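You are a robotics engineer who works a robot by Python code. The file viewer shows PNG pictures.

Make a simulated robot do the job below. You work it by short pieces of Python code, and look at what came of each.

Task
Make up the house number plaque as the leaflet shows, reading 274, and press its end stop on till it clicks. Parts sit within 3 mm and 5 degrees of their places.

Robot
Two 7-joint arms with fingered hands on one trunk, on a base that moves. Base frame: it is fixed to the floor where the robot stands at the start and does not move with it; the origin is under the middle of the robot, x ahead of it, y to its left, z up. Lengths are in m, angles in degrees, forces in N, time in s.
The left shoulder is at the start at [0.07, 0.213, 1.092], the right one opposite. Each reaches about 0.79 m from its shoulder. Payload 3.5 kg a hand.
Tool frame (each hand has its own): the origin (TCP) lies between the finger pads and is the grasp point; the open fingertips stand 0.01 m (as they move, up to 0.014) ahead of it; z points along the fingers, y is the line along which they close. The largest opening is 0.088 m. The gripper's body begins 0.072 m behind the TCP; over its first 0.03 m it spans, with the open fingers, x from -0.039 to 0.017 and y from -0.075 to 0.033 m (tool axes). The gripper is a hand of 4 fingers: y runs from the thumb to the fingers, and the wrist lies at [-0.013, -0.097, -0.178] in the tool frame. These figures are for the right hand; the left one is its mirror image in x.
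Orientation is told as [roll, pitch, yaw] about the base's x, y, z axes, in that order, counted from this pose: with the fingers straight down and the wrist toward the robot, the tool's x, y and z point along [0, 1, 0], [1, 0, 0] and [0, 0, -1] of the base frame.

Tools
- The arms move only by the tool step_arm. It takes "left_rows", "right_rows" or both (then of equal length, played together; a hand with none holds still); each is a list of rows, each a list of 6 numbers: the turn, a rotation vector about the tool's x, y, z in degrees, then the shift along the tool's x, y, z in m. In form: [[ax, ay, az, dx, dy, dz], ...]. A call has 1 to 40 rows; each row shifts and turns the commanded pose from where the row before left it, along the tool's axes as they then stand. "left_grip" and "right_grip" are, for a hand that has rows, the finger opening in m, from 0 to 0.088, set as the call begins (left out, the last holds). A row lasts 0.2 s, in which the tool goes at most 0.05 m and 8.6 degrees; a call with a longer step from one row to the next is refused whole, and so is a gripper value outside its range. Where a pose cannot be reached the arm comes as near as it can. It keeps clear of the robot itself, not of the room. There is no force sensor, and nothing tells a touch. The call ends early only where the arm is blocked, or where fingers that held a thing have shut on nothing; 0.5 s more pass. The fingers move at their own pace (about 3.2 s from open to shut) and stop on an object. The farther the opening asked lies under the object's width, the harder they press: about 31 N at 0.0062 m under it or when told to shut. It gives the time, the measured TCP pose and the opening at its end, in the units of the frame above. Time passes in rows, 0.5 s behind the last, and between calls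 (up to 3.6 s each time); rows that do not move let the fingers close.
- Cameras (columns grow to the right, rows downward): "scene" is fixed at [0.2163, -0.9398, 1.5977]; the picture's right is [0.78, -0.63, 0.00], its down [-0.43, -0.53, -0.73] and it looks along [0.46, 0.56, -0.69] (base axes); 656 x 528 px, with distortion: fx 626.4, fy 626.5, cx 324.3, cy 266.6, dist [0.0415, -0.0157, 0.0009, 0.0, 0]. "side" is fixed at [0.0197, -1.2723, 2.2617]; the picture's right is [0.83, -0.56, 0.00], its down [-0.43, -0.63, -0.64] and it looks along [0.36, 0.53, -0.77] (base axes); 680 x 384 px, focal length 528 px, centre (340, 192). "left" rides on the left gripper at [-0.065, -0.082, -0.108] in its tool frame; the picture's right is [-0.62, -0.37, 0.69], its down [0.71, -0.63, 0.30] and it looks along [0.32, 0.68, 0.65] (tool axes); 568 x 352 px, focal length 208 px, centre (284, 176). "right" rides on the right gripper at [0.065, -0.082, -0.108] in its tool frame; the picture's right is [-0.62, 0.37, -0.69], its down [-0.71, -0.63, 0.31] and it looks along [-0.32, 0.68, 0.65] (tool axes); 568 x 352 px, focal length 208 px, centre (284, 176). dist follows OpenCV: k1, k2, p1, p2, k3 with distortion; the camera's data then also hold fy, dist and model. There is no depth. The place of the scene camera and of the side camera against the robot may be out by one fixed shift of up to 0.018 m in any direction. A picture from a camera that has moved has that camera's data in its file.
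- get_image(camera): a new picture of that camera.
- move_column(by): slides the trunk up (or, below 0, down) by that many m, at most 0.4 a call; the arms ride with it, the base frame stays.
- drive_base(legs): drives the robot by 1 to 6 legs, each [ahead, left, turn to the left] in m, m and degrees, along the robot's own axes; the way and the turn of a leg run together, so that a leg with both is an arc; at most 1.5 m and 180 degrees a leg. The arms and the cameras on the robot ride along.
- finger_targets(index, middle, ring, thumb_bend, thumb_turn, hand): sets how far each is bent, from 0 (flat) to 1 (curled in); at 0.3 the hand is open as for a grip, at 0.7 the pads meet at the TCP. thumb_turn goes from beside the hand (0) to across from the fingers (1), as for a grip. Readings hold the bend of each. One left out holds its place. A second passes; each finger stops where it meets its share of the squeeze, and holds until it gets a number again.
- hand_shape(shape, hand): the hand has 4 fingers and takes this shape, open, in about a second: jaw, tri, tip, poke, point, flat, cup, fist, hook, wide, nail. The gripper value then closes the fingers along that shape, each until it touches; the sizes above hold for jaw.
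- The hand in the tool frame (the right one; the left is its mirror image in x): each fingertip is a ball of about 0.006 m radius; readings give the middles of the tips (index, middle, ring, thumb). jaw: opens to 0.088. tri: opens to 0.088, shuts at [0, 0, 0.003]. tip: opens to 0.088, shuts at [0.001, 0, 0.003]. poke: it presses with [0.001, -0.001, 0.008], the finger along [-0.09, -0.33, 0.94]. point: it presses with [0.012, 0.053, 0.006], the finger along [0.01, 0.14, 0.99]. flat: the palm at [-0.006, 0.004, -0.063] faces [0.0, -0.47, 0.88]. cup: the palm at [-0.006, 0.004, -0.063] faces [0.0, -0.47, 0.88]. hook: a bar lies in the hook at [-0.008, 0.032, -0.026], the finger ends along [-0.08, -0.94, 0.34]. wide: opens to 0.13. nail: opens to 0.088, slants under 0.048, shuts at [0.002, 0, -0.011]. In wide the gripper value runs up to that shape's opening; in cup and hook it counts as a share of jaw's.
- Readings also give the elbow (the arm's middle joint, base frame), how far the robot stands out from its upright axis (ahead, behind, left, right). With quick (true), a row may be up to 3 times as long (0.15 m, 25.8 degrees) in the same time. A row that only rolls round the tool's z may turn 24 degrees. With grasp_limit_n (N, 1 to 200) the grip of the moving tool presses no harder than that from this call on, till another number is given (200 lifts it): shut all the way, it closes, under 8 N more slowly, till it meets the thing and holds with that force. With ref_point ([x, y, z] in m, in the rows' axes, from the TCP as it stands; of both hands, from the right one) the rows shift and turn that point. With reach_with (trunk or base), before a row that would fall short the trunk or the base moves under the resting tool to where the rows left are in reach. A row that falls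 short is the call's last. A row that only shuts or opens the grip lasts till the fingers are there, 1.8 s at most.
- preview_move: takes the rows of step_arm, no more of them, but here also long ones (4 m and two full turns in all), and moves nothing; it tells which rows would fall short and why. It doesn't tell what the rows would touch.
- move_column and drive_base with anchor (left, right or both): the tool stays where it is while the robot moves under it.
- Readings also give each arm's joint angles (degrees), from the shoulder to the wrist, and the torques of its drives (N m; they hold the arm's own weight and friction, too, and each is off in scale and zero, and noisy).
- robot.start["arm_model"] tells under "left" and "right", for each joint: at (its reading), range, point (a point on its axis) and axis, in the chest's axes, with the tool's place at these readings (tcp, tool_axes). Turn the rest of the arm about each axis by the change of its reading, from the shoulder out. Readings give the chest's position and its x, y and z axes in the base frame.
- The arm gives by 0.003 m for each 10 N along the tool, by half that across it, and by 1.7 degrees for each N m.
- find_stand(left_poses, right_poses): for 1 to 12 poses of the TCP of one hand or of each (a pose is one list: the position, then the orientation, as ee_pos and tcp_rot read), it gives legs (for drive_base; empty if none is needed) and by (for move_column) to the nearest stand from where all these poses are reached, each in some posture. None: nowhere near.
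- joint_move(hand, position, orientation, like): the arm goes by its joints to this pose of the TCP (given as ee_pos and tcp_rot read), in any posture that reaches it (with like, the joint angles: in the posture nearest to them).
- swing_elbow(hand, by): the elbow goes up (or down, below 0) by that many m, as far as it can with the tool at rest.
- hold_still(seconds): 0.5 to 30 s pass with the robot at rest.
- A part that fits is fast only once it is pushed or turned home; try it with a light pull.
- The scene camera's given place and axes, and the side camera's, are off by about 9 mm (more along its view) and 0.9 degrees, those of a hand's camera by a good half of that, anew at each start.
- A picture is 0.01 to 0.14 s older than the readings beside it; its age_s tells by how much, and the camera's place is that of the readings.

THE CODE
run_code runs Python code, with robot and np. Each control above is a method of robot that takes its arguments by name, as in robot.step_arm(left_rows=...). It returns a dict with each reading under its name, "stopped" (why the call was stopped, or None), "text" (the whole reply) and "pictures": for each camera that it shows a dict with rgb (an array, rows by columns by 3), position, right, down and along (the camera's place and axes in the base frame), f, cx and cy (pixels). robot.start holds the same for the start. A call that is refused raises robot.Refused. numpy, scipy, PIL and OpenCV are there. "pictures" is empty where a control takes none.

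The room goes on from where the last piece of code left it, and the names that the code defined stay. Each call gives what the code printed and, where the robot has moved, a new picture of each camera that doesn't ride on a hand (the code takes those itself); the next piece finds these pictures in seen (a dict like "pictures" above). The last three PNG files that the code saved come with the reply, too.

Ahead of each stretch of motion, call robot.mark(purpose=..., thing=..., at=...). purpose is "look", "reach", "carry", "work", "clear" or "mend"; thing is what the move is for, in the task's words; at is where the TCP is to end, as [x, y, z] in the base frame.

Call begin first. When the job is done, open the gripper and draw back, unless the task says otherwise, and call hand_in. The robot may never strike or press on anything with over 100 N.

Request:
begin()

```text
The code runs in /workdir/runs/start0.
time: 0.0
left_ee_pos: [0.5515, 0.1085, 1.111]
left_tcp_rot: [-0.1, 0.0, -0.1]
left_opening: 0.0875
left_shape: jaw
left_bend: [0.3, 0.3, 0.3, 0.3, 0.97]
left_fingertips: [[-0.0052, 0.0486, 0.0016], [0.0086, 0.0506, 0.0034], [0.0231, 0.0494, 0.0001], [0.0006, -0.0502, 0.0005]]
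left_joint angles: [162.0, 2.3, 24.4, 94.4, 24.7, -30.8, -0.5]
left_joint torques: [10.72, 1.98, 0.85, -5.79, -0.07, 0.34, 0.06]
left_elbow: [0.1861, 0.2099, 1.3594]
right_ee_pos: [0.4204, -0.3733, 1.0218]
right_tcp_rot: [0.0, 0.2, 0.0]
right_opening: 0.0876
right_shape: jaw
right_bend: [0.3, 0.3, 0.3, 0.3, 0.97]
right_fingertips: [[0.0051, 0.0482, 0.0023], [-0.0087, 0.05, 0.003], [-0.0236, 0.05, -0.0005], [-0.0002, -0.0503, 0.001]]
right_joint angles: [161.8, -4.7, -53.1, 123.9, -44.6, -12.6, -22.7]
right_joint torques: [10.32, -4.55, -1.51, -3.18, -0.28, 0.42, 0.01]
right_elbow: [0.1785, -0.2139, 1.3684]
trunk travel left (down, up): [-0.655, 0.185]
robot x, y, heading: [-0.0019, 0.0003, 0.0]
stands out: [0.615, 0.265, 0.274, 0.433]
chest position: [0.0029, -0.0004, 1.092]
chest axes: [[1.0, 0.0, -0.0025], [0.0, 1.0, 0.0006], [0.0025, -0.0006, 1.0]]
at 0 s; pictures: scene, side
```

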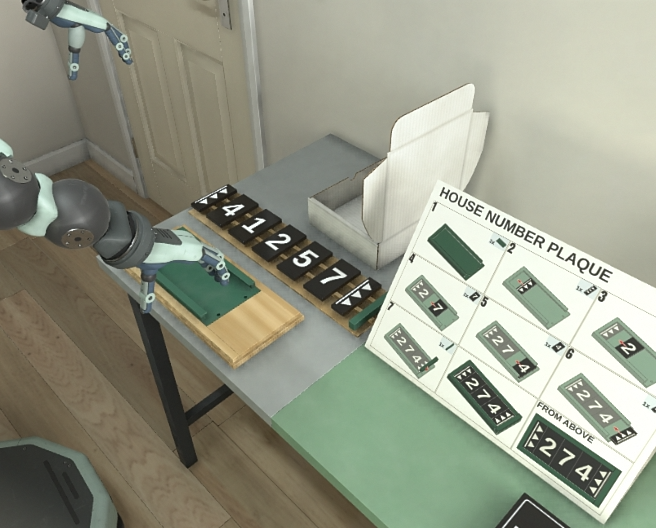

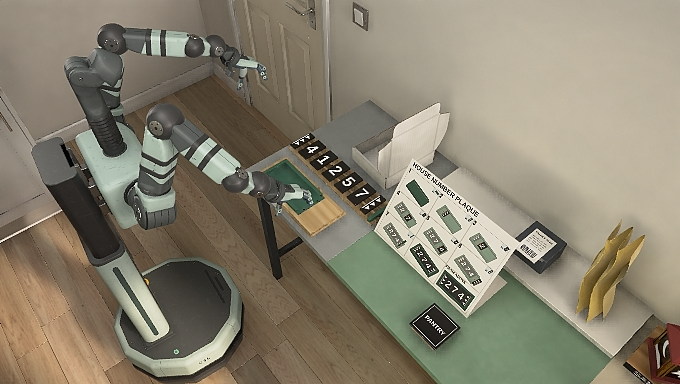

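```python
from PIL import Image
import cv2, os
print(robot.start.keys())
P={}
for c in ['scene','side','left','right']:
    r=robot.get_image(camera=c)
    P[c]=r['pictures'][c]
    print(c,{k:v for k,v in P[c].items() if k!='rgb'})
def save(im,name,box=None,s=1):
    I=Image.fromarray(im)
    if box: I=I.crop(box)
    if s!=1: I=I.resize((int(I.width*s),int(I.height*s)),Image.BICUBIC)
    I.save(name)
save(P['scene']['rgb'],'leaf.png',(360,170,656,528),4)
save(P['left']['rgb'],'l.png',None,2)
save(P['right']['rgb'],'r.png',None,2)
print(robot.start['arm_model'])
```

```text
dict_keys(['stopped', 'text', 'time', 'left_ee_pos', 'left_tcp_rot', 'left_opening', 'left_shape', 'left_bend', 'left_fingertips', 'left_joint angles', 'left_joint torques', 'left_elbow', 'right_ee_pos', 'right_tcp_rot', 'right_opening', 'right_shape', 'right_bend', 'right_fingertips', 'right_joint angles', 'right_joint torques', 'right_elbow', 'trunk travel left (down, up)', 'robot x, y, heading', 'stands out', 'chest position', 'chest axes', 'pictures', 'arm_model'])
scene {'position': array([ 0.2163, -0.9398,  1.5977]), 'right': array([ 0.7756, -0.6312,  0.    ]), 'down': array([-0.4332, -0.5323, -0.7273]), 'along': array([ 0.4591,  0.5642, -0.6863]), 'f': 626.4, 'cx': 324.3, 'cy': 266.6, 'fy': 626.5, 'dist': array([ 0.0415, -0.0157,  0.0009,  0.    ,  0.    ]), 'model': 'radial', 'age_s': 0.041}
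side {'position': array([ 0.0197, -1.2723,  2.2617]), 'right': array([ 0.8278, -0.561 ,  0.    ]), 'down': array([-0.43  , -0.6344, -0.6424]), 'along': array([ 0.3604,  0.5318, -0.7663]), 'f': 527.5, 'cx': 340.0, 'cy': 192.0, 'age_s': 0.038}
left {'position': array([0.4707, 0.0419, 1.2185]), 'right': array([-0.3686, -0.6197, -0.6928]), 'down': array([-0.6292,  0.7149, -0.3048]), 'along': array([ 0.6843,  0.3236, -0.6535]), 'f': 208.0, 'cx': 284.0, 'cy': 176.0, 'age_s': 0.048}
right {'position': array([ 0.3391, -0.3086,  1.1296]), 'right': array([ 0.3683, -0.6194,  0.6934]), 'down': array([-0.6299, -0.7147, -0.3039]), 'along': array([ 0.6838, -0.3248, -0.6534]), 'f': 208.0, 'cx': 284.0, 'cy': 176.0, 'age_s': 0.026}
{'left': {'at': [162.03, 2.33, 24.36, 94.45, 24.66, -30.81, -0.54], 'range': [[-66.0, 170.0], [-23.0, 147.0], [-147.0, 147.0], [2.0, 144.0], [-84.0, 84.0], [-115.0, 115.0], [-172.0, 172.0]], 'point': [[0.0672, 0.1461, 0.0002], [0.0672, 0.2136, 0.0002], [0.0943, 0.2172, 0.0844], [0.1827, 0.2138, 0.2733], [0.381, 0.1223, 0.2258], [0.4481, 0.1226, 0.1988], [0.4814, 0.1225, 0.1551]], 'axis': [[0.0, -1.0, 0.0006], [-0.952, 0.0002, 0.3061], [-0.3058, -0.0413, -0.9512], [0.3813, 0.9101, -0.1621], [0.3726, 0.0092, 0.928], [0.0065, -1.0, 0.0073], [-0.6062, 0.0018, 0.7953]], 'slides': [False, False, False, False, False, False, False], 'tcp': [0.5459, 0.1096, 0.0215], 'tool_axes': [[0.001, 1.0, -0.0016], [1.0, -0.001, 0.0055], [0.0055, -0.0016, -1.0]]}, 'right': {'at': [161.84, -4.71, -53.12, 123.86, -44.6, -12.57, -22.66], 'range': [[-66.0, 170.0], [-23.0, 147.0], [-147.0, 147.0], [2.0, 144.0], [-84.0, 84.0], [-115.0, 115.0], [-172.0, 172.0]], 'point': [[0.0672, -0.1447, 0.0004], [0.0672, -0.2122, 0.0005], [0.0945, -0.2049, 0.0844], [0.1753, -0.2108, 0.2766], [0.2629, -0.3786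, 0.1578], [0.3172, -0.3847, 0.1104], [0.3505, -0.3847, 0.0666]], 'axis': [[0.0, -1.0, 0.0006], [0.951, -0.0002, -0.3093], [0.3082, 0.0828, 0.9477], [0.7454, 0.5979, -0.2947], [-0.5853, 0.3755, -0.7186], [-0.3067, -0.923, -0.2325], [0.6051, -0.0006, -0.7961]], 'slides': [False, False, False, False, False, False, False], 'tcp': [0.4148, -0.3722, -0.067], 'tool_axes': [[0.0, 1.0, -0.0007], [1.0, 0.0, 0.0042], [0.0042, -0.0007, -1.0]]}}
at 0 s; pictures: leaf.png, l.png, r.png
```

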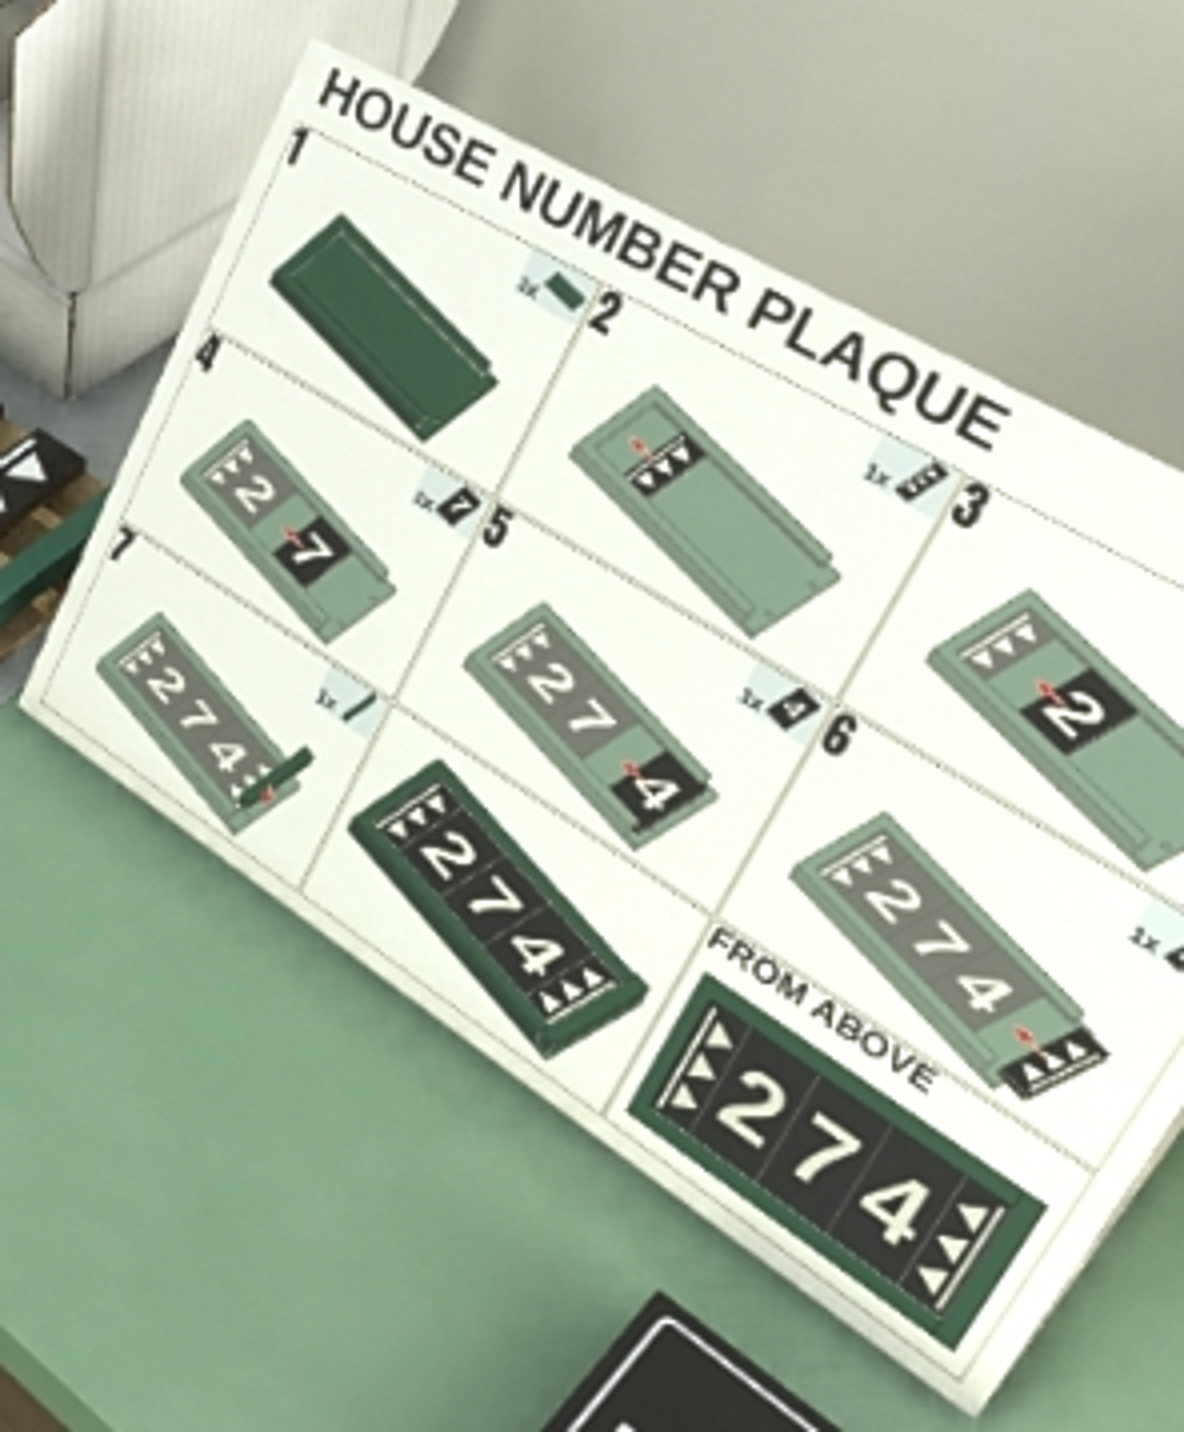

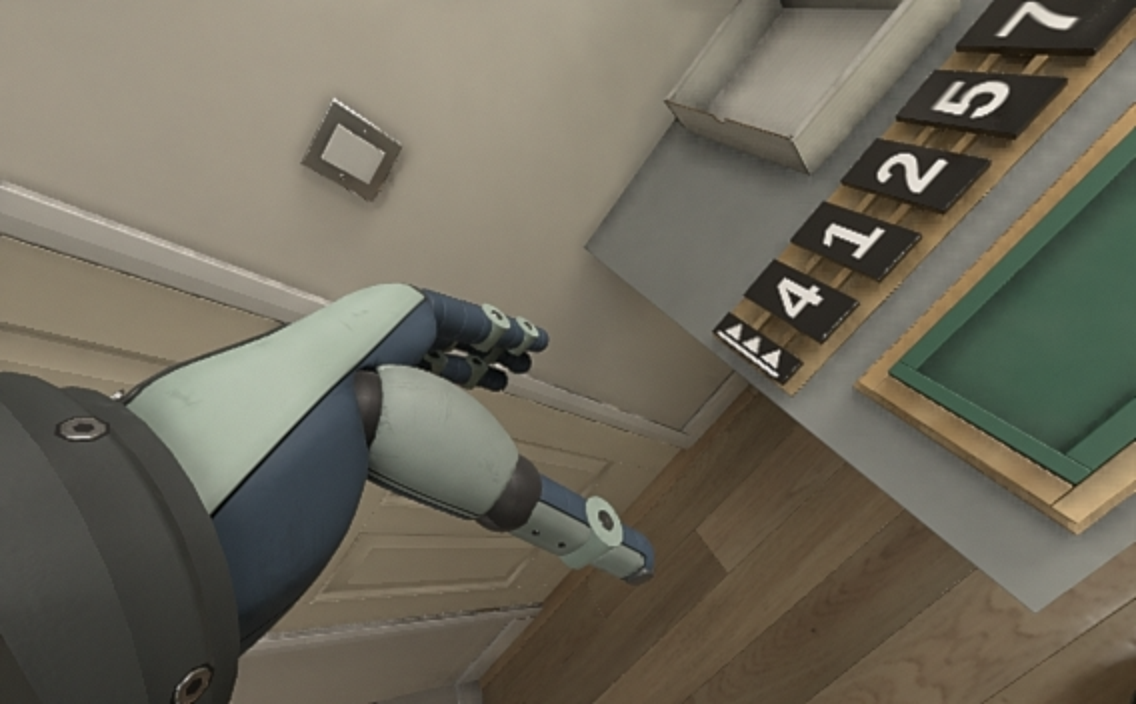

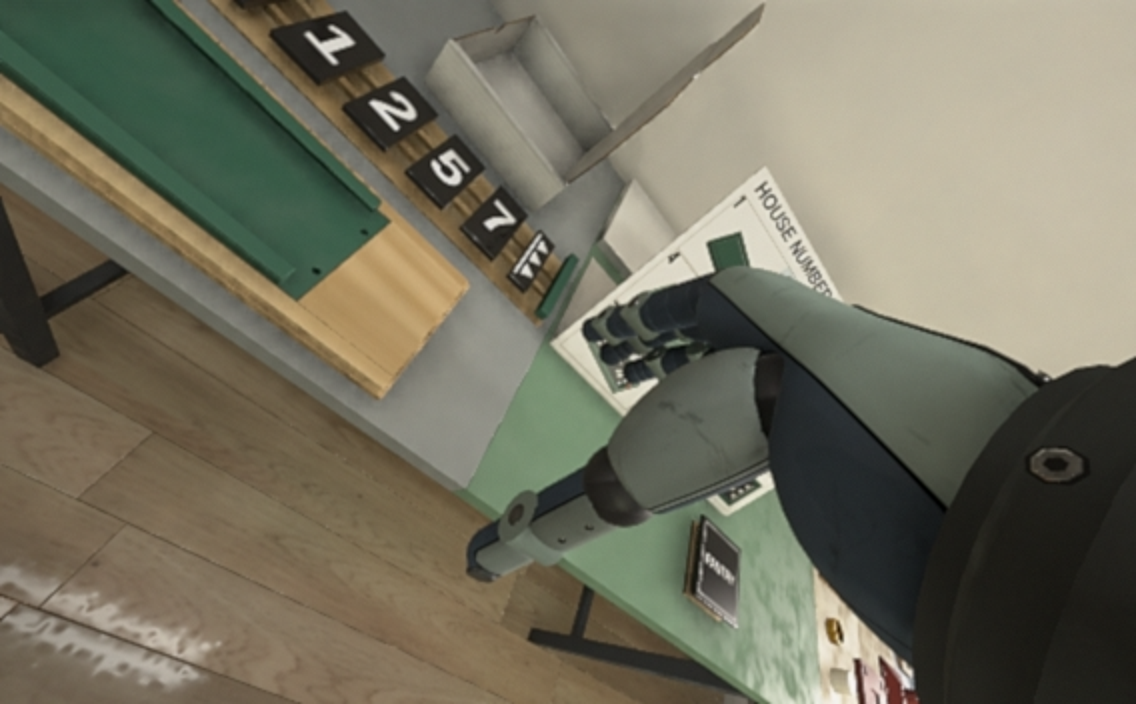

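```python
def grab(c,n=6):
    ims=[]
    for i in range(n):
        r=robot.get_image(camera=c); p=r['pictures'][c]; ims.append(p['rgb'].astype(float))
    p=dict(p); p['rgb']=np.clip(np.mean(ims,0)+.5,0,255).astype(np.uint8); p['r']={k:v for k,v in r.items() if k!='pictures'}
    return p
P={c:grab(c) for c in ['scene','side','left','right']}
print(P['left']['r'])
save(P['scene']['rgb'],'a.png',(130,170,400,380),5)
save(P['left']['rgb'],'l.png',(340,0,568,280),5)
save(P['right']['rgb'],'r.png',(60,0,310,210),5)
```

```text
{'stopped': None, 'text': 'taken', 'taken': ''}
at 0 s; pictures: a.png, l.png, r.png
```

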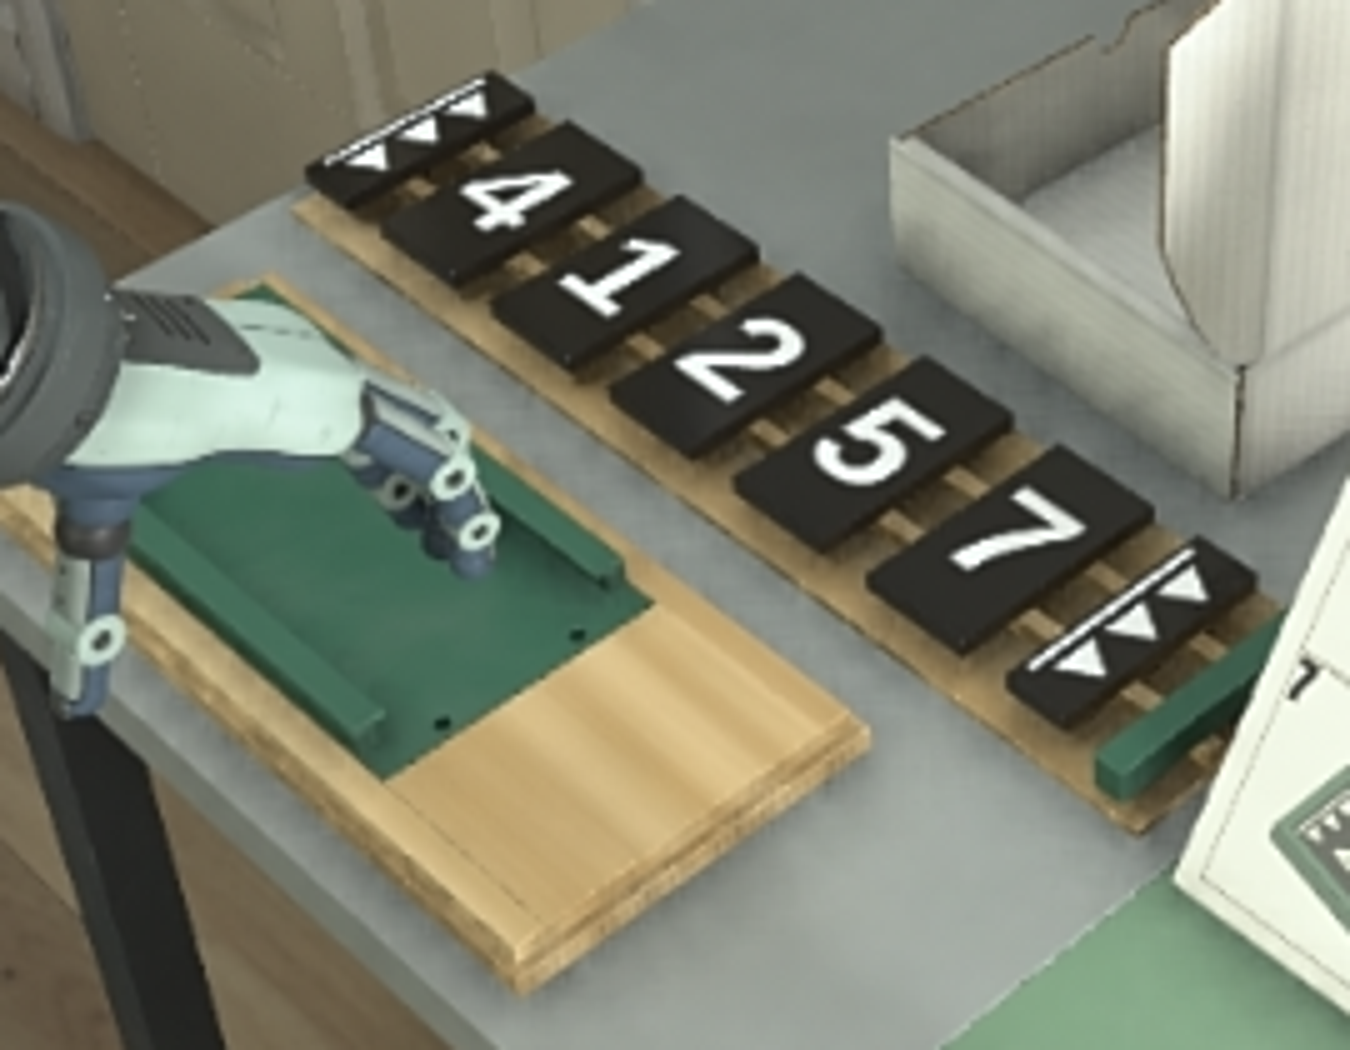

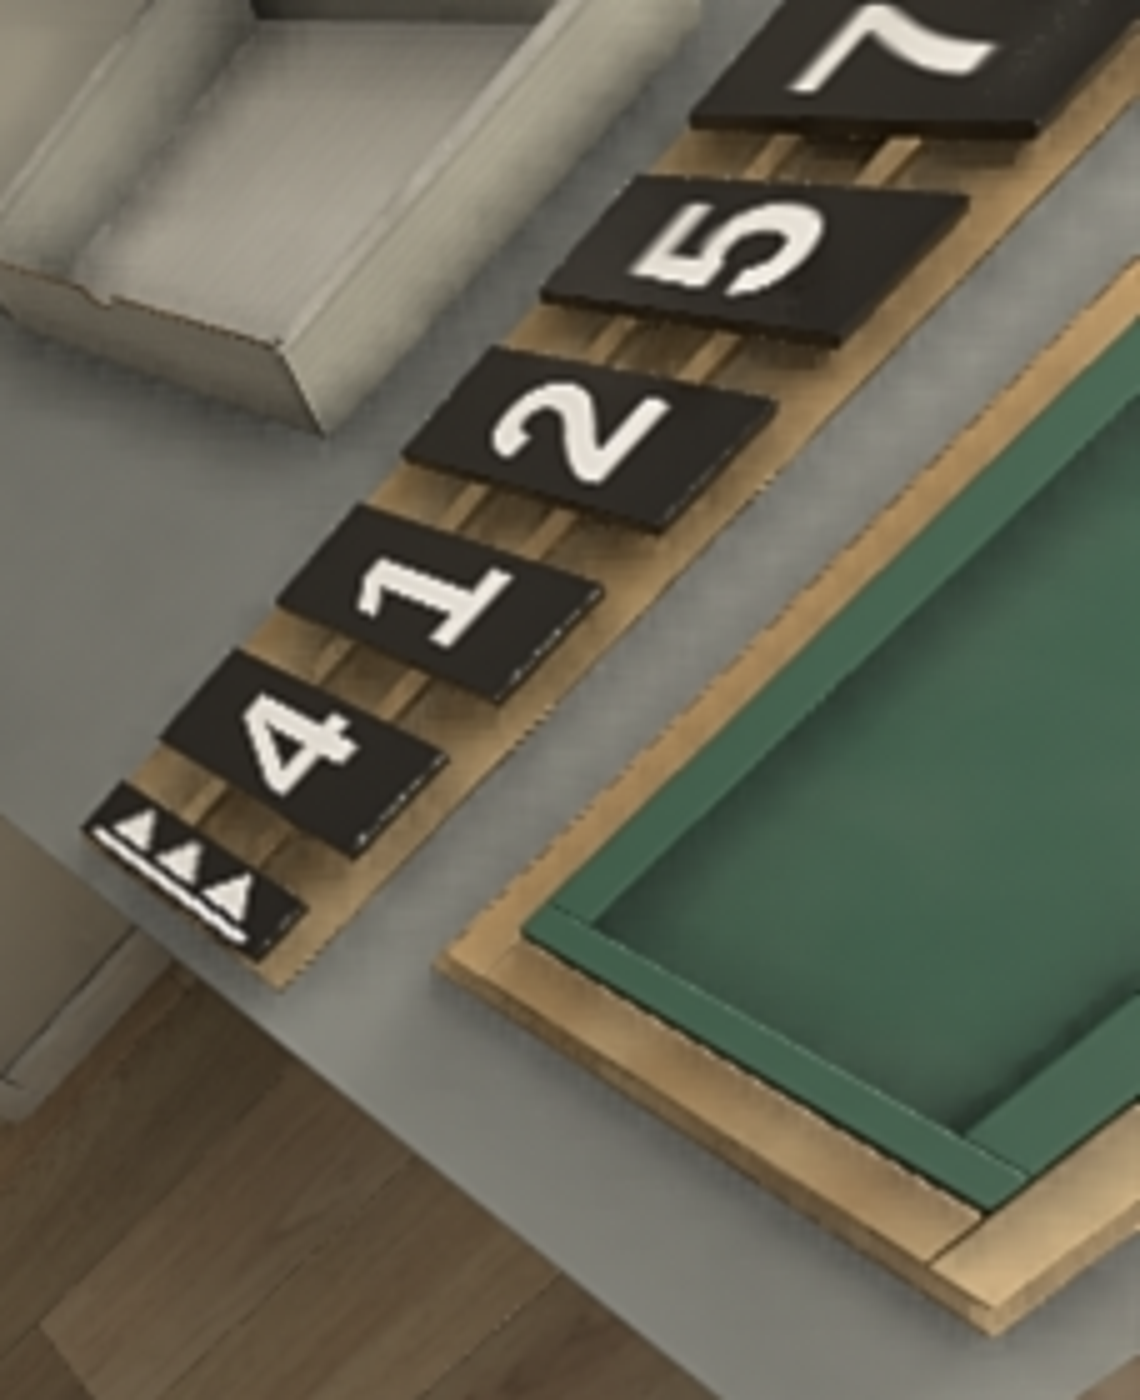

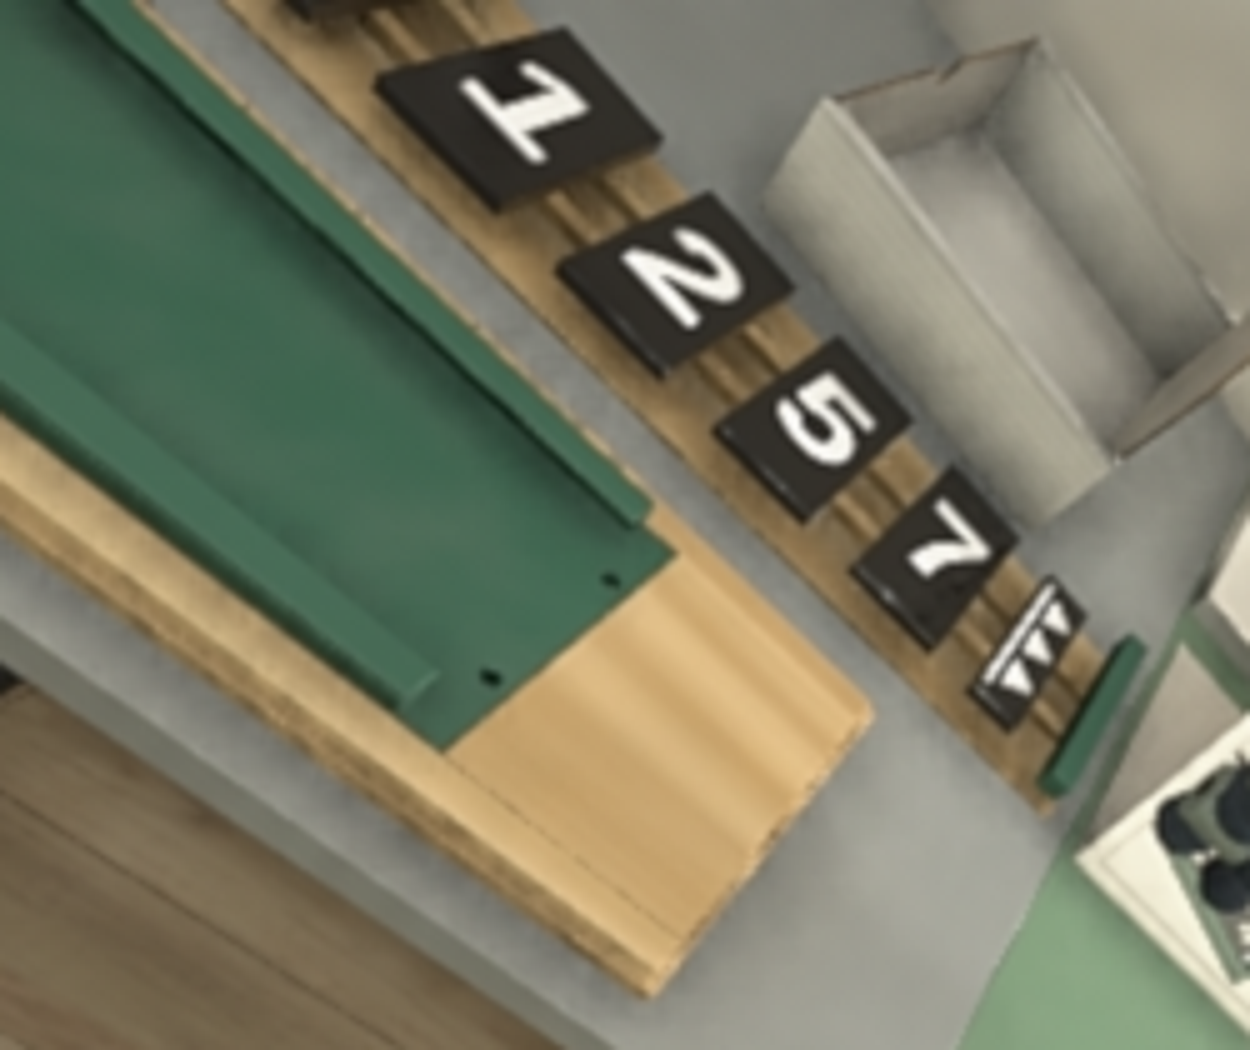

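```python
from scipy.spatial.transform import Rotation as Rot
from scipy.optimize import least_squares
np.set_printoptions(precision=4,suppress=True,linewidth=160)
def camR(p):
    M=np.array([p['right'],p['down'],p['along']]).T
    U,S,V=np.linalg.svd(M); return U@V
def campose(p,d=None):
    R=camR(p); t=np.array(p['position'],float)
    if d is not None:
        t=t+R@d[:3]; R=R@Rot.from_rotvec(d[3:6]).as_matrix()
    return R,t
def proj(p,X,d=None):
    R,t=campose(p,d); X=np.asarray(X,float)
    c=(X-t)@R
    x=c[...,0]/c[...,2]; y=c[...,1]/c[...,2]
    if 'dist' in p:
        k1,k2,p1,p2,k3=p['dist']; r2=x*x+y*y; f=1+k1*r2+k2*r2*r2+k3*r2**3
        x,y=x*f+2*p1*x*y+p2*(r2+2*x*x), y*f+p1*(r2+2*y*y)+2*p2*x*y
    return np.stack([p['f']*x+p['cx'],p.get('fy',p['f'])*y+p['cy']],-1)
def ray(p,uv,d=None):
    R,t=campose(p,d)
    x=(uv[0]-p['cx'])/p['f']; y=(uv[1]-p['cy'])/p.get('fy',p['f'])
    if 'dist' in p:
        x,y=cv2.undistortPoints(np.array([[[x,y]]]),np.eye(3),np.array(p['dist'])).ravel()
    v=R@np.array([x,y,1]); return t,v/np.linalg.norm(v)
def onz(p,uv,z,d=None):
    t,v=ray(p,uv,d); return t+v*(z-t[2])/v[2]
def tri(rs):
    A=np.zeros((3,3));b=np.zeros(3)
    for t,v in rs:
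        M=np.eye(3)-np.outer(v,v);A+=M;b+=M@t
    return np.linalg.solve(A,b)
S=dict(B1NL=(306,168),B1NR=(348,197),B1FL=(492,68),B1FR=(535,100),
 t4NL=(381,226),t4NR=(456,278),t4FL=(567,120),t4FR=(642,168),
 t1NL=(493,305),t1NR=(572,363),t1FL=(680,195),t1FR=(760,246),
 t2NL=(610,390),t2NR=(692,446),t2FL=(799,271),t2FR=(883,326),
 t5NL=(735,479),t5NR=(822,541),t5FL=(927,355),t5FR=(1015,414),
 t7NL=(867,574),t7NR=(960,642),t7FL=(1060,445),t7FR=(1155,508),
 B2NL=(1006,677),B2NR=(1062,715),B2FL=(1199,535),B2FR=(1257,575),
 hN=(442,723),hF=(577,635),fN=(385,781),fF=(656,603),jNR=(518,962),jFR=(870,730),jFL=(270,273))
L=dict(B1NL=(256,955),B1NR=(307,902),B1FL=(81,828),B1FR=(122,780),
 t4NL=(354,853),t4NR=(447,752),t4FL=(160,737),t4FR=(235,648),
 t1NL=(497,698),t1NR=(603,584),t1FL=(276,601),t1FR=(360,503),
 t2NL=(658,525),t2NR=(779,398),t2FL=(402,455),t2FR=(494,346),
 t5NL=(838,338),t5NR=(970,195),t5FL=(540,295),t5FR=(636,175),
 t7NL=(1036,122),t7FL=(690,120),jFL=(434,962))
Rr=dict(t1NL=(377,85),t1NR=(495,205),t1FL=(565,27),t1FR=(663,138),
 t2NL=(559,268),t2NR=(662,372),t2FL=(712,192),t2FR=(795,287),
 t5NL=(716,427),t5NR=(805,517),t5FL=(840,336),t5FR=(913,418),
 t7NL=(853,566),t7NR=(932,645),t7FL=(953,466),t7FR=(1019,538),
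 B2NL=(971,688),B2NR=(1012,727),B2FL=(1053,574),B2FR=(1087,614),
 hN=(490,678),hF=(610,580),fN=(443,751),fF=(677,552),jFR=(873,710),jNR=(657,985))
obs=[]
for c,D,o in (('scene',S,(130,170)),('left',L,(340,0)),('right',Rr,(60,0))):
    for k,v in D.items(): obs.append((P[c],c,k,np.array(v)/5+o))
names=sorted({o[2] for o in obs})
X0={k:tri([ray(o[0],o[3]) for o in obs if o[2]==k]) for k in names}
cams=['scene','left','right']
sig={'scene':[.007,.007,.012]+[np.radians(.6)]*3,'left':[.003]*3+[np.radians(.35)]*3,'right':[.003]*3+[np.radians(.35)]*3}
def res(x):
    d={c:x[6*i:6*i+6] for i,c in enumerate(cams)}
    X=dict(zip(names,x[18:].reshape(-1,3)))
    r=[(proj(p,X[k],d[c])-uv)/.4 for p,c,k,uv in obs]
    r+= [d[c]/sig[c] for c in cams]
    zs=np.array([X[k][2] for k in names if k[0] in 'tB']); r.append((zs-zs.mean())/.0005)
    return np.concatenate(r)
s=least_squares(res,np.r_[np.zeros(18),np.concatenate([X0[k] for k in names])])
DC={c:s.x[6*i:6*i+6] for i,c in enumerate(cams)}
X=dict(zip(names,s.x[18:].reshape(-1,3)))
print(s.cost,len(s.fun)-len(s.x))
for c in cams: print(c,DC[c][:3],np.degrees(DC[c][3:]))
for k in names: print(k,X0[k],X[k])
```

```text
47.309865918197744 91
scene [ 0.0003  0.002  -0.0045] [ 0.2894 -0.5199  0.5436]
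left [ 0.      0.0013 -0.0034] [ 0.5201 -0.0629 -0.0104]
right [-0.0003 -0.002   0.0033] [-0.1064 -0.6307  0.03  ]
B1FL [0.7693 0.0787 0.7749] [0.7567 0.0745 0.7938]
B1FR [0.7729 0.0495 0.7728] [0.7594 0.0454 0.7934]
B1NL [0.666  0.0656 0.7763] [0.6564 0.0629 0.7939]
B1NR [0.669  0.0369 0.7762] [0.6593 0.035  0.7938]
B2FL [ 0.8043 -0.3506  0.7925] [ 0.7963 -0.3445  0.7939]
B2FR [ 0.8077 -0.3784  0.7913] [ 0.7988 -0.3726  0.7937]
B2NL [ 0.7043 -0.3596  0.7888] [ 0.6952 -0.3542  0.7938]
B2NR [ 0.7075 -0.3863  0.7894] [ 0.6988 -0.3804  0.7937]
fF [ 0.636  -0.2416  0.7784] [ 0.6237 -0.241   0.791 ]
fN [ 0.5127 -0.2531  0.7762] [ 0.5025 -0.2534  0.7926]
hF [ 0.6041 -0.2371  0.7778] [ 0.5918 -0.2372  0.792 ]
hN [ 0.5425 -0.2426  0.7764] [ 0.5313 -0.2432  0.7926]
jFL [0.6228 0.0237 0.7679] [0.6142 0.0225 0.7855]
jFR [ 0.661  -0.3372  0.7737] [ 0.6508 -0.3328  0.7812]
jNR [ 0.5025 -0.3512  0.7792] [ 0.4948 -0.3466  0.7893]
t1FL [ 0.7781 -0.0511  0.784 ] [ 0.7683 -0.0519  0.7938]
t1FR [ 0.7829 -0.1011  0.7844] [ 0.773  -0.1012  0.7938]
t1NL [ 0.6773 -0.0617  0.7818] [ 0.6686 -0.0627  0.7932]
t1NR [ 0.682  -0.111   0.7823] [ 0.6729 -0.1108  0.7934]
t2FL [ 0.7855 -0.1258  0.7845] [ 0.7756 -0.1256  0.7937]
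t2FR [ 0.7897 -0.1756  0.7854] [ 0.7797 -0.1746  0.794 ]
t2NL [ 0.6844 -0.1364  0.783 ] [ 0.6757 -0.1359  0.7934]
t2NR [ 0.6882 -0.1857  0.7853] [ 0.6796 -0.1844  0.7942]
t4FL [0.7727 0.0238 0.7766] [0.7609 0.0216 0.7938]
t4FR [ 0.7775 -0.026   0.7776] [ 0.7661 -0.027   0.7937]
t4NL [0.6704 0.0115 0.7764] [0.6607 0.0103 0.7937]
t4NR [ 0.6758 -0.0378  0.7769] [ 0.6663 -0.0378  0.7935]
t5FL [ 0.793  -0.2008  0.7845] [ 0.7827 -0.1993  0.7935]
t5FR [ 0.7976 -0.2498  0.7856] [ 0.7874 -0.2479  0.7938]
t5NL [ 0.6914 -0.2107  0.7837] [ 0.6825 -0.2089  0.7934]
t5NR [ 0.6955 -0.2596  0.7855] [ 0.6866 -0.2574  0.7941]
t7FL [ 0.7995 -0.2758  0.7847] [ 0.7892 -0.2728  0.7933]
t7FR [ 0.8048 -0.3259  0.7886] [ 0.7941 -0.3215  0.7936]
t7NL [ 0.6982 -0.2852  0.7855] [ 0.6896 -0.2822  0.7939]
t7NR [ 0.7045 -0.3338  0.7866] [ 0.6941 -0.3294  0.7936]
at 0 s; pictures: none, as the robot has not moved
```

```python
save(P['side']['rgb'],'a.png',(230,80,560,340),4)
save(P['side']['rgb'],'b.png',(20,0,340,384),3.5)
save(P['scene']['rgb'],'c.png',None,2)
```

```text
at 0 s; pictures: a.png, b.png, c.png
```

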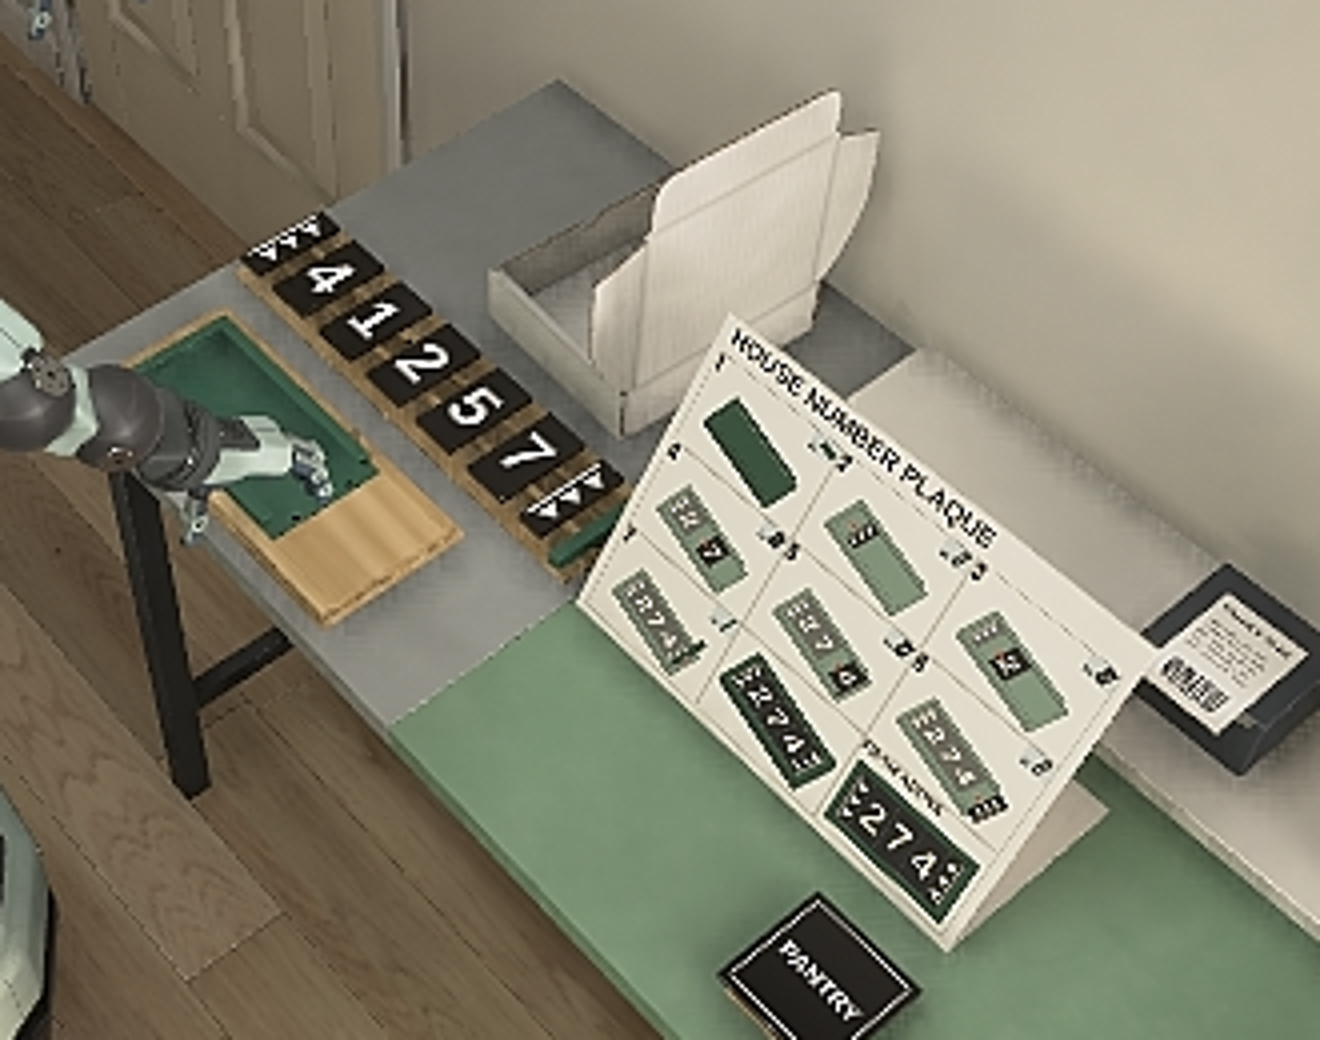

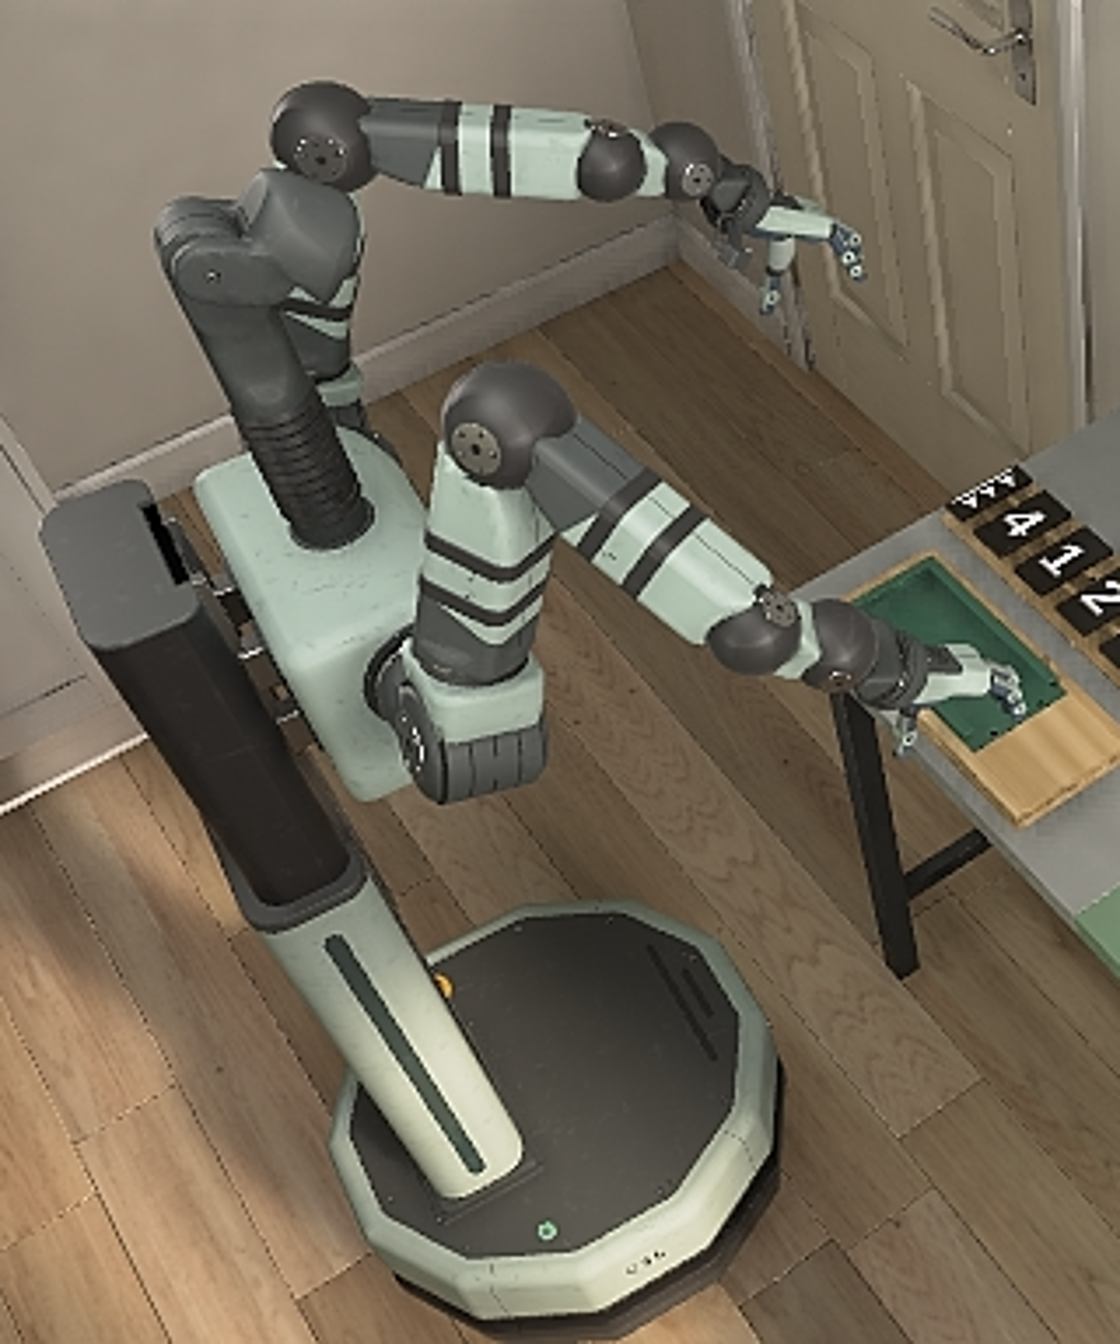

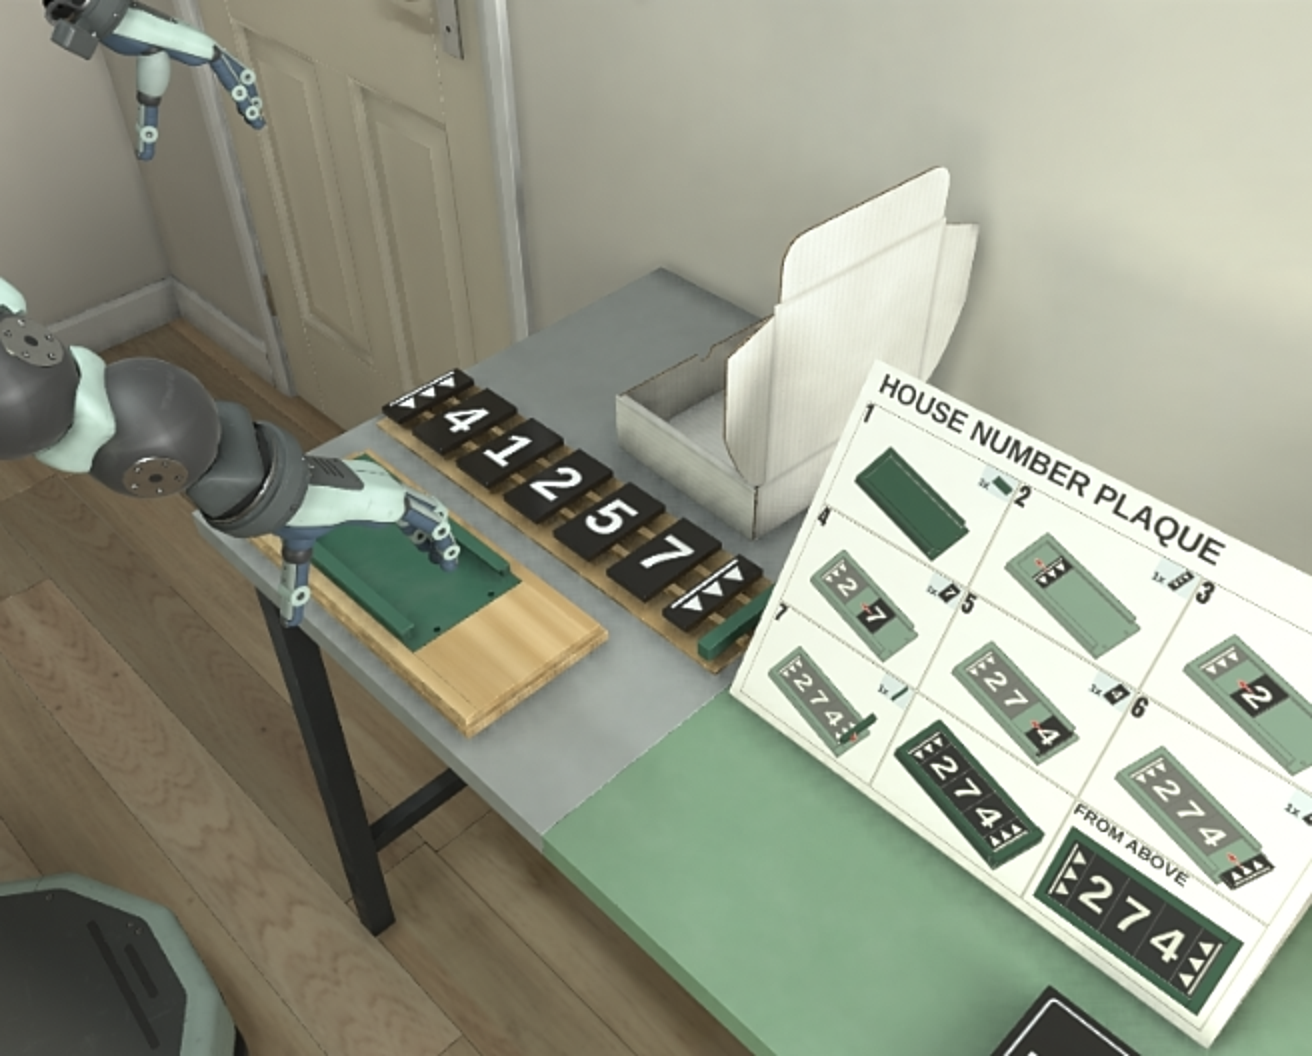

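```python
obs=[o for o in obs if not o[2].startswith('j')]
Sd=dict(B1NL=(239,254),B1FL=(323,211),t4NL=(273,287),t4FL=(350,239),t1NL=(319,327),t1FL=(399,279),t2NL=(367,373),t2FL=(447,321),t5NL=(417,417),t5FL=(497,365),t7NL=(468,462),t7FL=(550,411),t7NR=(504,496),t7FR=(586,441),B2NL=(521,511),B2FL=(603,458),
 fN=(274,539),fF=(378,475),hN=(296,518),LTL=(728,313),LBL=(576,602),LTR=(1160,650),LBR=(949,951),LBB=(1108,807),boxTL=(489,269),boxBR=(622,437),boxTR=(623,392),tabFL=(559,79),tabN=(388,722),leg=(190,799),lidF=(880,131),lidN=(645,238))
for k,v in Sd.items(): obs.append((P['side'],'side',k,np.array(v)/4+(230,80)))
S2=dict(LTL=(875,359),LBL=(729,691),LBR=(1208,1047),boxTL=(616,395),boxBR=(754,539),boxTR=(756,486),tabFL=(661,267),tabN=(543,834),leg=(374,936),lidF=(979,224),lidN=(776,305),tabNL=(193,511))
for k,v in S2.items(): obs.append((P['scene'],'scene',k,np.array(v)/2))
R2=dict(LTL=(765,167),LBL=(551,343),tabN=(467,488))
for k,v in R2.items(): obs.append((P['right'],'right',k,np.array(v)/2))
L2=dict(tabNL=(1037,612),tabFL=(585,246),boxTL=(792,139))
for k,v in L2.items(): obs.append((P['left'],'left',k,np.array(v)/2))
from collections import Counter
cn=Counter(o[2] for o in obs)
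obs1=[o for o in obs if cn[o[2]]>1]
names=sorted({o[2] for o in obs1})
X0={k:tri([ray(o[0],o[3]) for o in obs1 if o[2]==k]) for k in names}
cams=['scene','left','right','side']; sig['side']=sig['scene']
def res(x):
    d={c:x[6*i:6*i+6] for i,c in enumerate(cams)}
    X=dict(zip(names,x[24:].reshape(-1,3)))
    r=[(proj(p,X[k],d[c])-uv)/.4 for p,c,k,uv in obs1]
    r+= [d[c]/sig[c] for c in cams]
    zs=np.array([X[k][2] for k in names if k[0] in 'tB' and k[:3]!='tab']); r.append((zs-zs.mean())/.0003)
    zs=np.array([X[k][2] for k in ['tabFL','tabN','tabNL','boxBR']]); r.append((zs-zs.mean())/.001)
    zs=np.array([X[k][2] for k in ['fN','fF','hN','hF']]); r.append((zs-zs.mean())/.0003)
    r.append([X['leg'][2]/.001])
    return np.concatenate(r)
s=least_squares(res,np.r_[np.zeros(24),np.concatenate([X0[k] for k in names])],loss='soft_l1')
DC={c:s.x[6*i:6*i+6] for i,c in enumerate(cams)}
X=dict(zip(names,s.x[24:].reshape(-1,3)))
print(s.cost,len(s.fun)-len(s.x))
for c in cams: print(c,DC[c][:3],np.degrees(DC[c][3:]))
for k in names: print(k,X[k])
print('LTR',onz(P['side'],np.array(Sd['LTR'])/4+(230,80),X['LTL'][2],DC['side']))
def rect(p,d,z,x0,x1,y0,y1,res=.0004,F=None):
    # top view: up=+x, right=-y ; F=(origin xy, yaw) local frame
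    xs=np.arange(x1,x0,-res)-res/2; ys=np.arange(y1,y0,-res)-res/2
    G=np.stack(list(np.meshgrid(xs,ys,indexing='ij'))+[np.full((len(xs),len(ys)),z)],-1)
    if F is not None:
        G=G@Rot.from_euler('z',F[2],degrees=True).as_matrix().T+[F[0],F[1],0]
    uv=(proj(p,G,d)-.5).astype(np.float32)
    return cv2.remap(p['rgb'],uv[...,0],uv[...,1],cv2.INTER_CUBIC)
zt=X['t2NL'][2]
save(np.vstack([rect(P[c],DC[c],zt,.44,.84,-.48,.12,.0005) for c in ['scene','right']]),'a.png')
save(np.vstack([rect(P[c],DC[c],zt,.44,.84,-.48,.12,.0005) for c in ['left','side']]),'b.png')
```

```text
59.20061165356806 157
scene [-0.0005  0.0054  0.0004] [ 0.5289 -0.5566  0.3489]
left [ 0.0006  0.0004 -0.0014] [ 0.5805  0.2589 -0.1345]
right [ 0.0001 -0.0021  0.0014] [-0.047  -0.4276 -0.1133]
side [-0.0015 -0.0008 -0.006 ] [-0.3289 -0.7502  0.1648]
B1FL [0.7535 0.0712 0.7974]
B1FR [0.7563 0.0428 0.7973]
B1NL [0.6541 0.0603 0.7974]
B1NR [0.6572 0.0323 0.7974]
B2FL [ 0.794  -0.3442  0.7974]
B2FR [ 0.7966 -0.3723  0.7973]
B2NL [ 0.694  -0.3542  0.7973]
B2NR [ 0.6971 -0.3804  0.7973]
LBL [ 0.6868 -0.4502  0.7829]
LBR [ 0.7353 -0.8697  0.7717]
LTL [ 0.8352 -0.436   1.0437]
boxBR [ 0.8332 -0.3217  0.7773]
boxTL [ 0.82   -0.1276  0.843 ]
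boxTR [ 0.8232 -0.33    0.8546]
fF [ 0.6219 -0.242   0.7942]
fN [ 0.5023 -0.2539  0.7942]
hF [ 0.5911 -0.2377  0.7942]
hN [ 0.531  -0.2437  0.7942]
leg [0.4724 0.0107 0.    ]
lidF [ 1.105  -0.3159  1.0094]
lidN [ 0.8319 -0.3311  1.0421]
t1FL [ 0.7652 -0.0536  0.7974]
t1FR [ 0.7702 -0.1025  0.7974]
t1NL [ 0.6665 -0.0641  0.7972]
t1NR [ 0.6714 -0.1124  0.7972]
t2FL [ 0.7725 -0.1266  0.7973]
t2FR [ 0.7772 -0.1754  0.7974]
t2NL [ 0.6737 -0.137   0.7971]
t2NR [ 0.678  -0.1853  0.7974]
t4FL [0.7575 0.0192 0.7974]
t4FR [ 0.7631 -0.029   0.7974]
t4NL [0.6587 0.0078 0.7973]
t4NR [ 0.6643 -0.0398  0.7972]
t5FL [ 0.7799 -0.2     0.7973]
t5FR [ 0.7849 -0.2483  0.7973]
t5NL [ 0.6809 -0.2095  0.7972]
t5NR [ 0.6851 -0.2578  0.7974]
t7FL [ 0.7867 -0.2731  0.7972]
t7FR [ 0.7921 -0.3213  0.7973]
t7NL [ 0.6882 -0.2824  0.7974]
t7NR [ 0.6926 -0.3297  0.7973]
tabFL [1.0794 0.1179 0.7771]
tabN [ 0.4875 -0.4614  0.7773]
tabNL [0.4374 0.0574 0.7777]
LTR [ 0.8795 -0.8569  1.0437]
at 0 s; pictures: a.png, b.png
```

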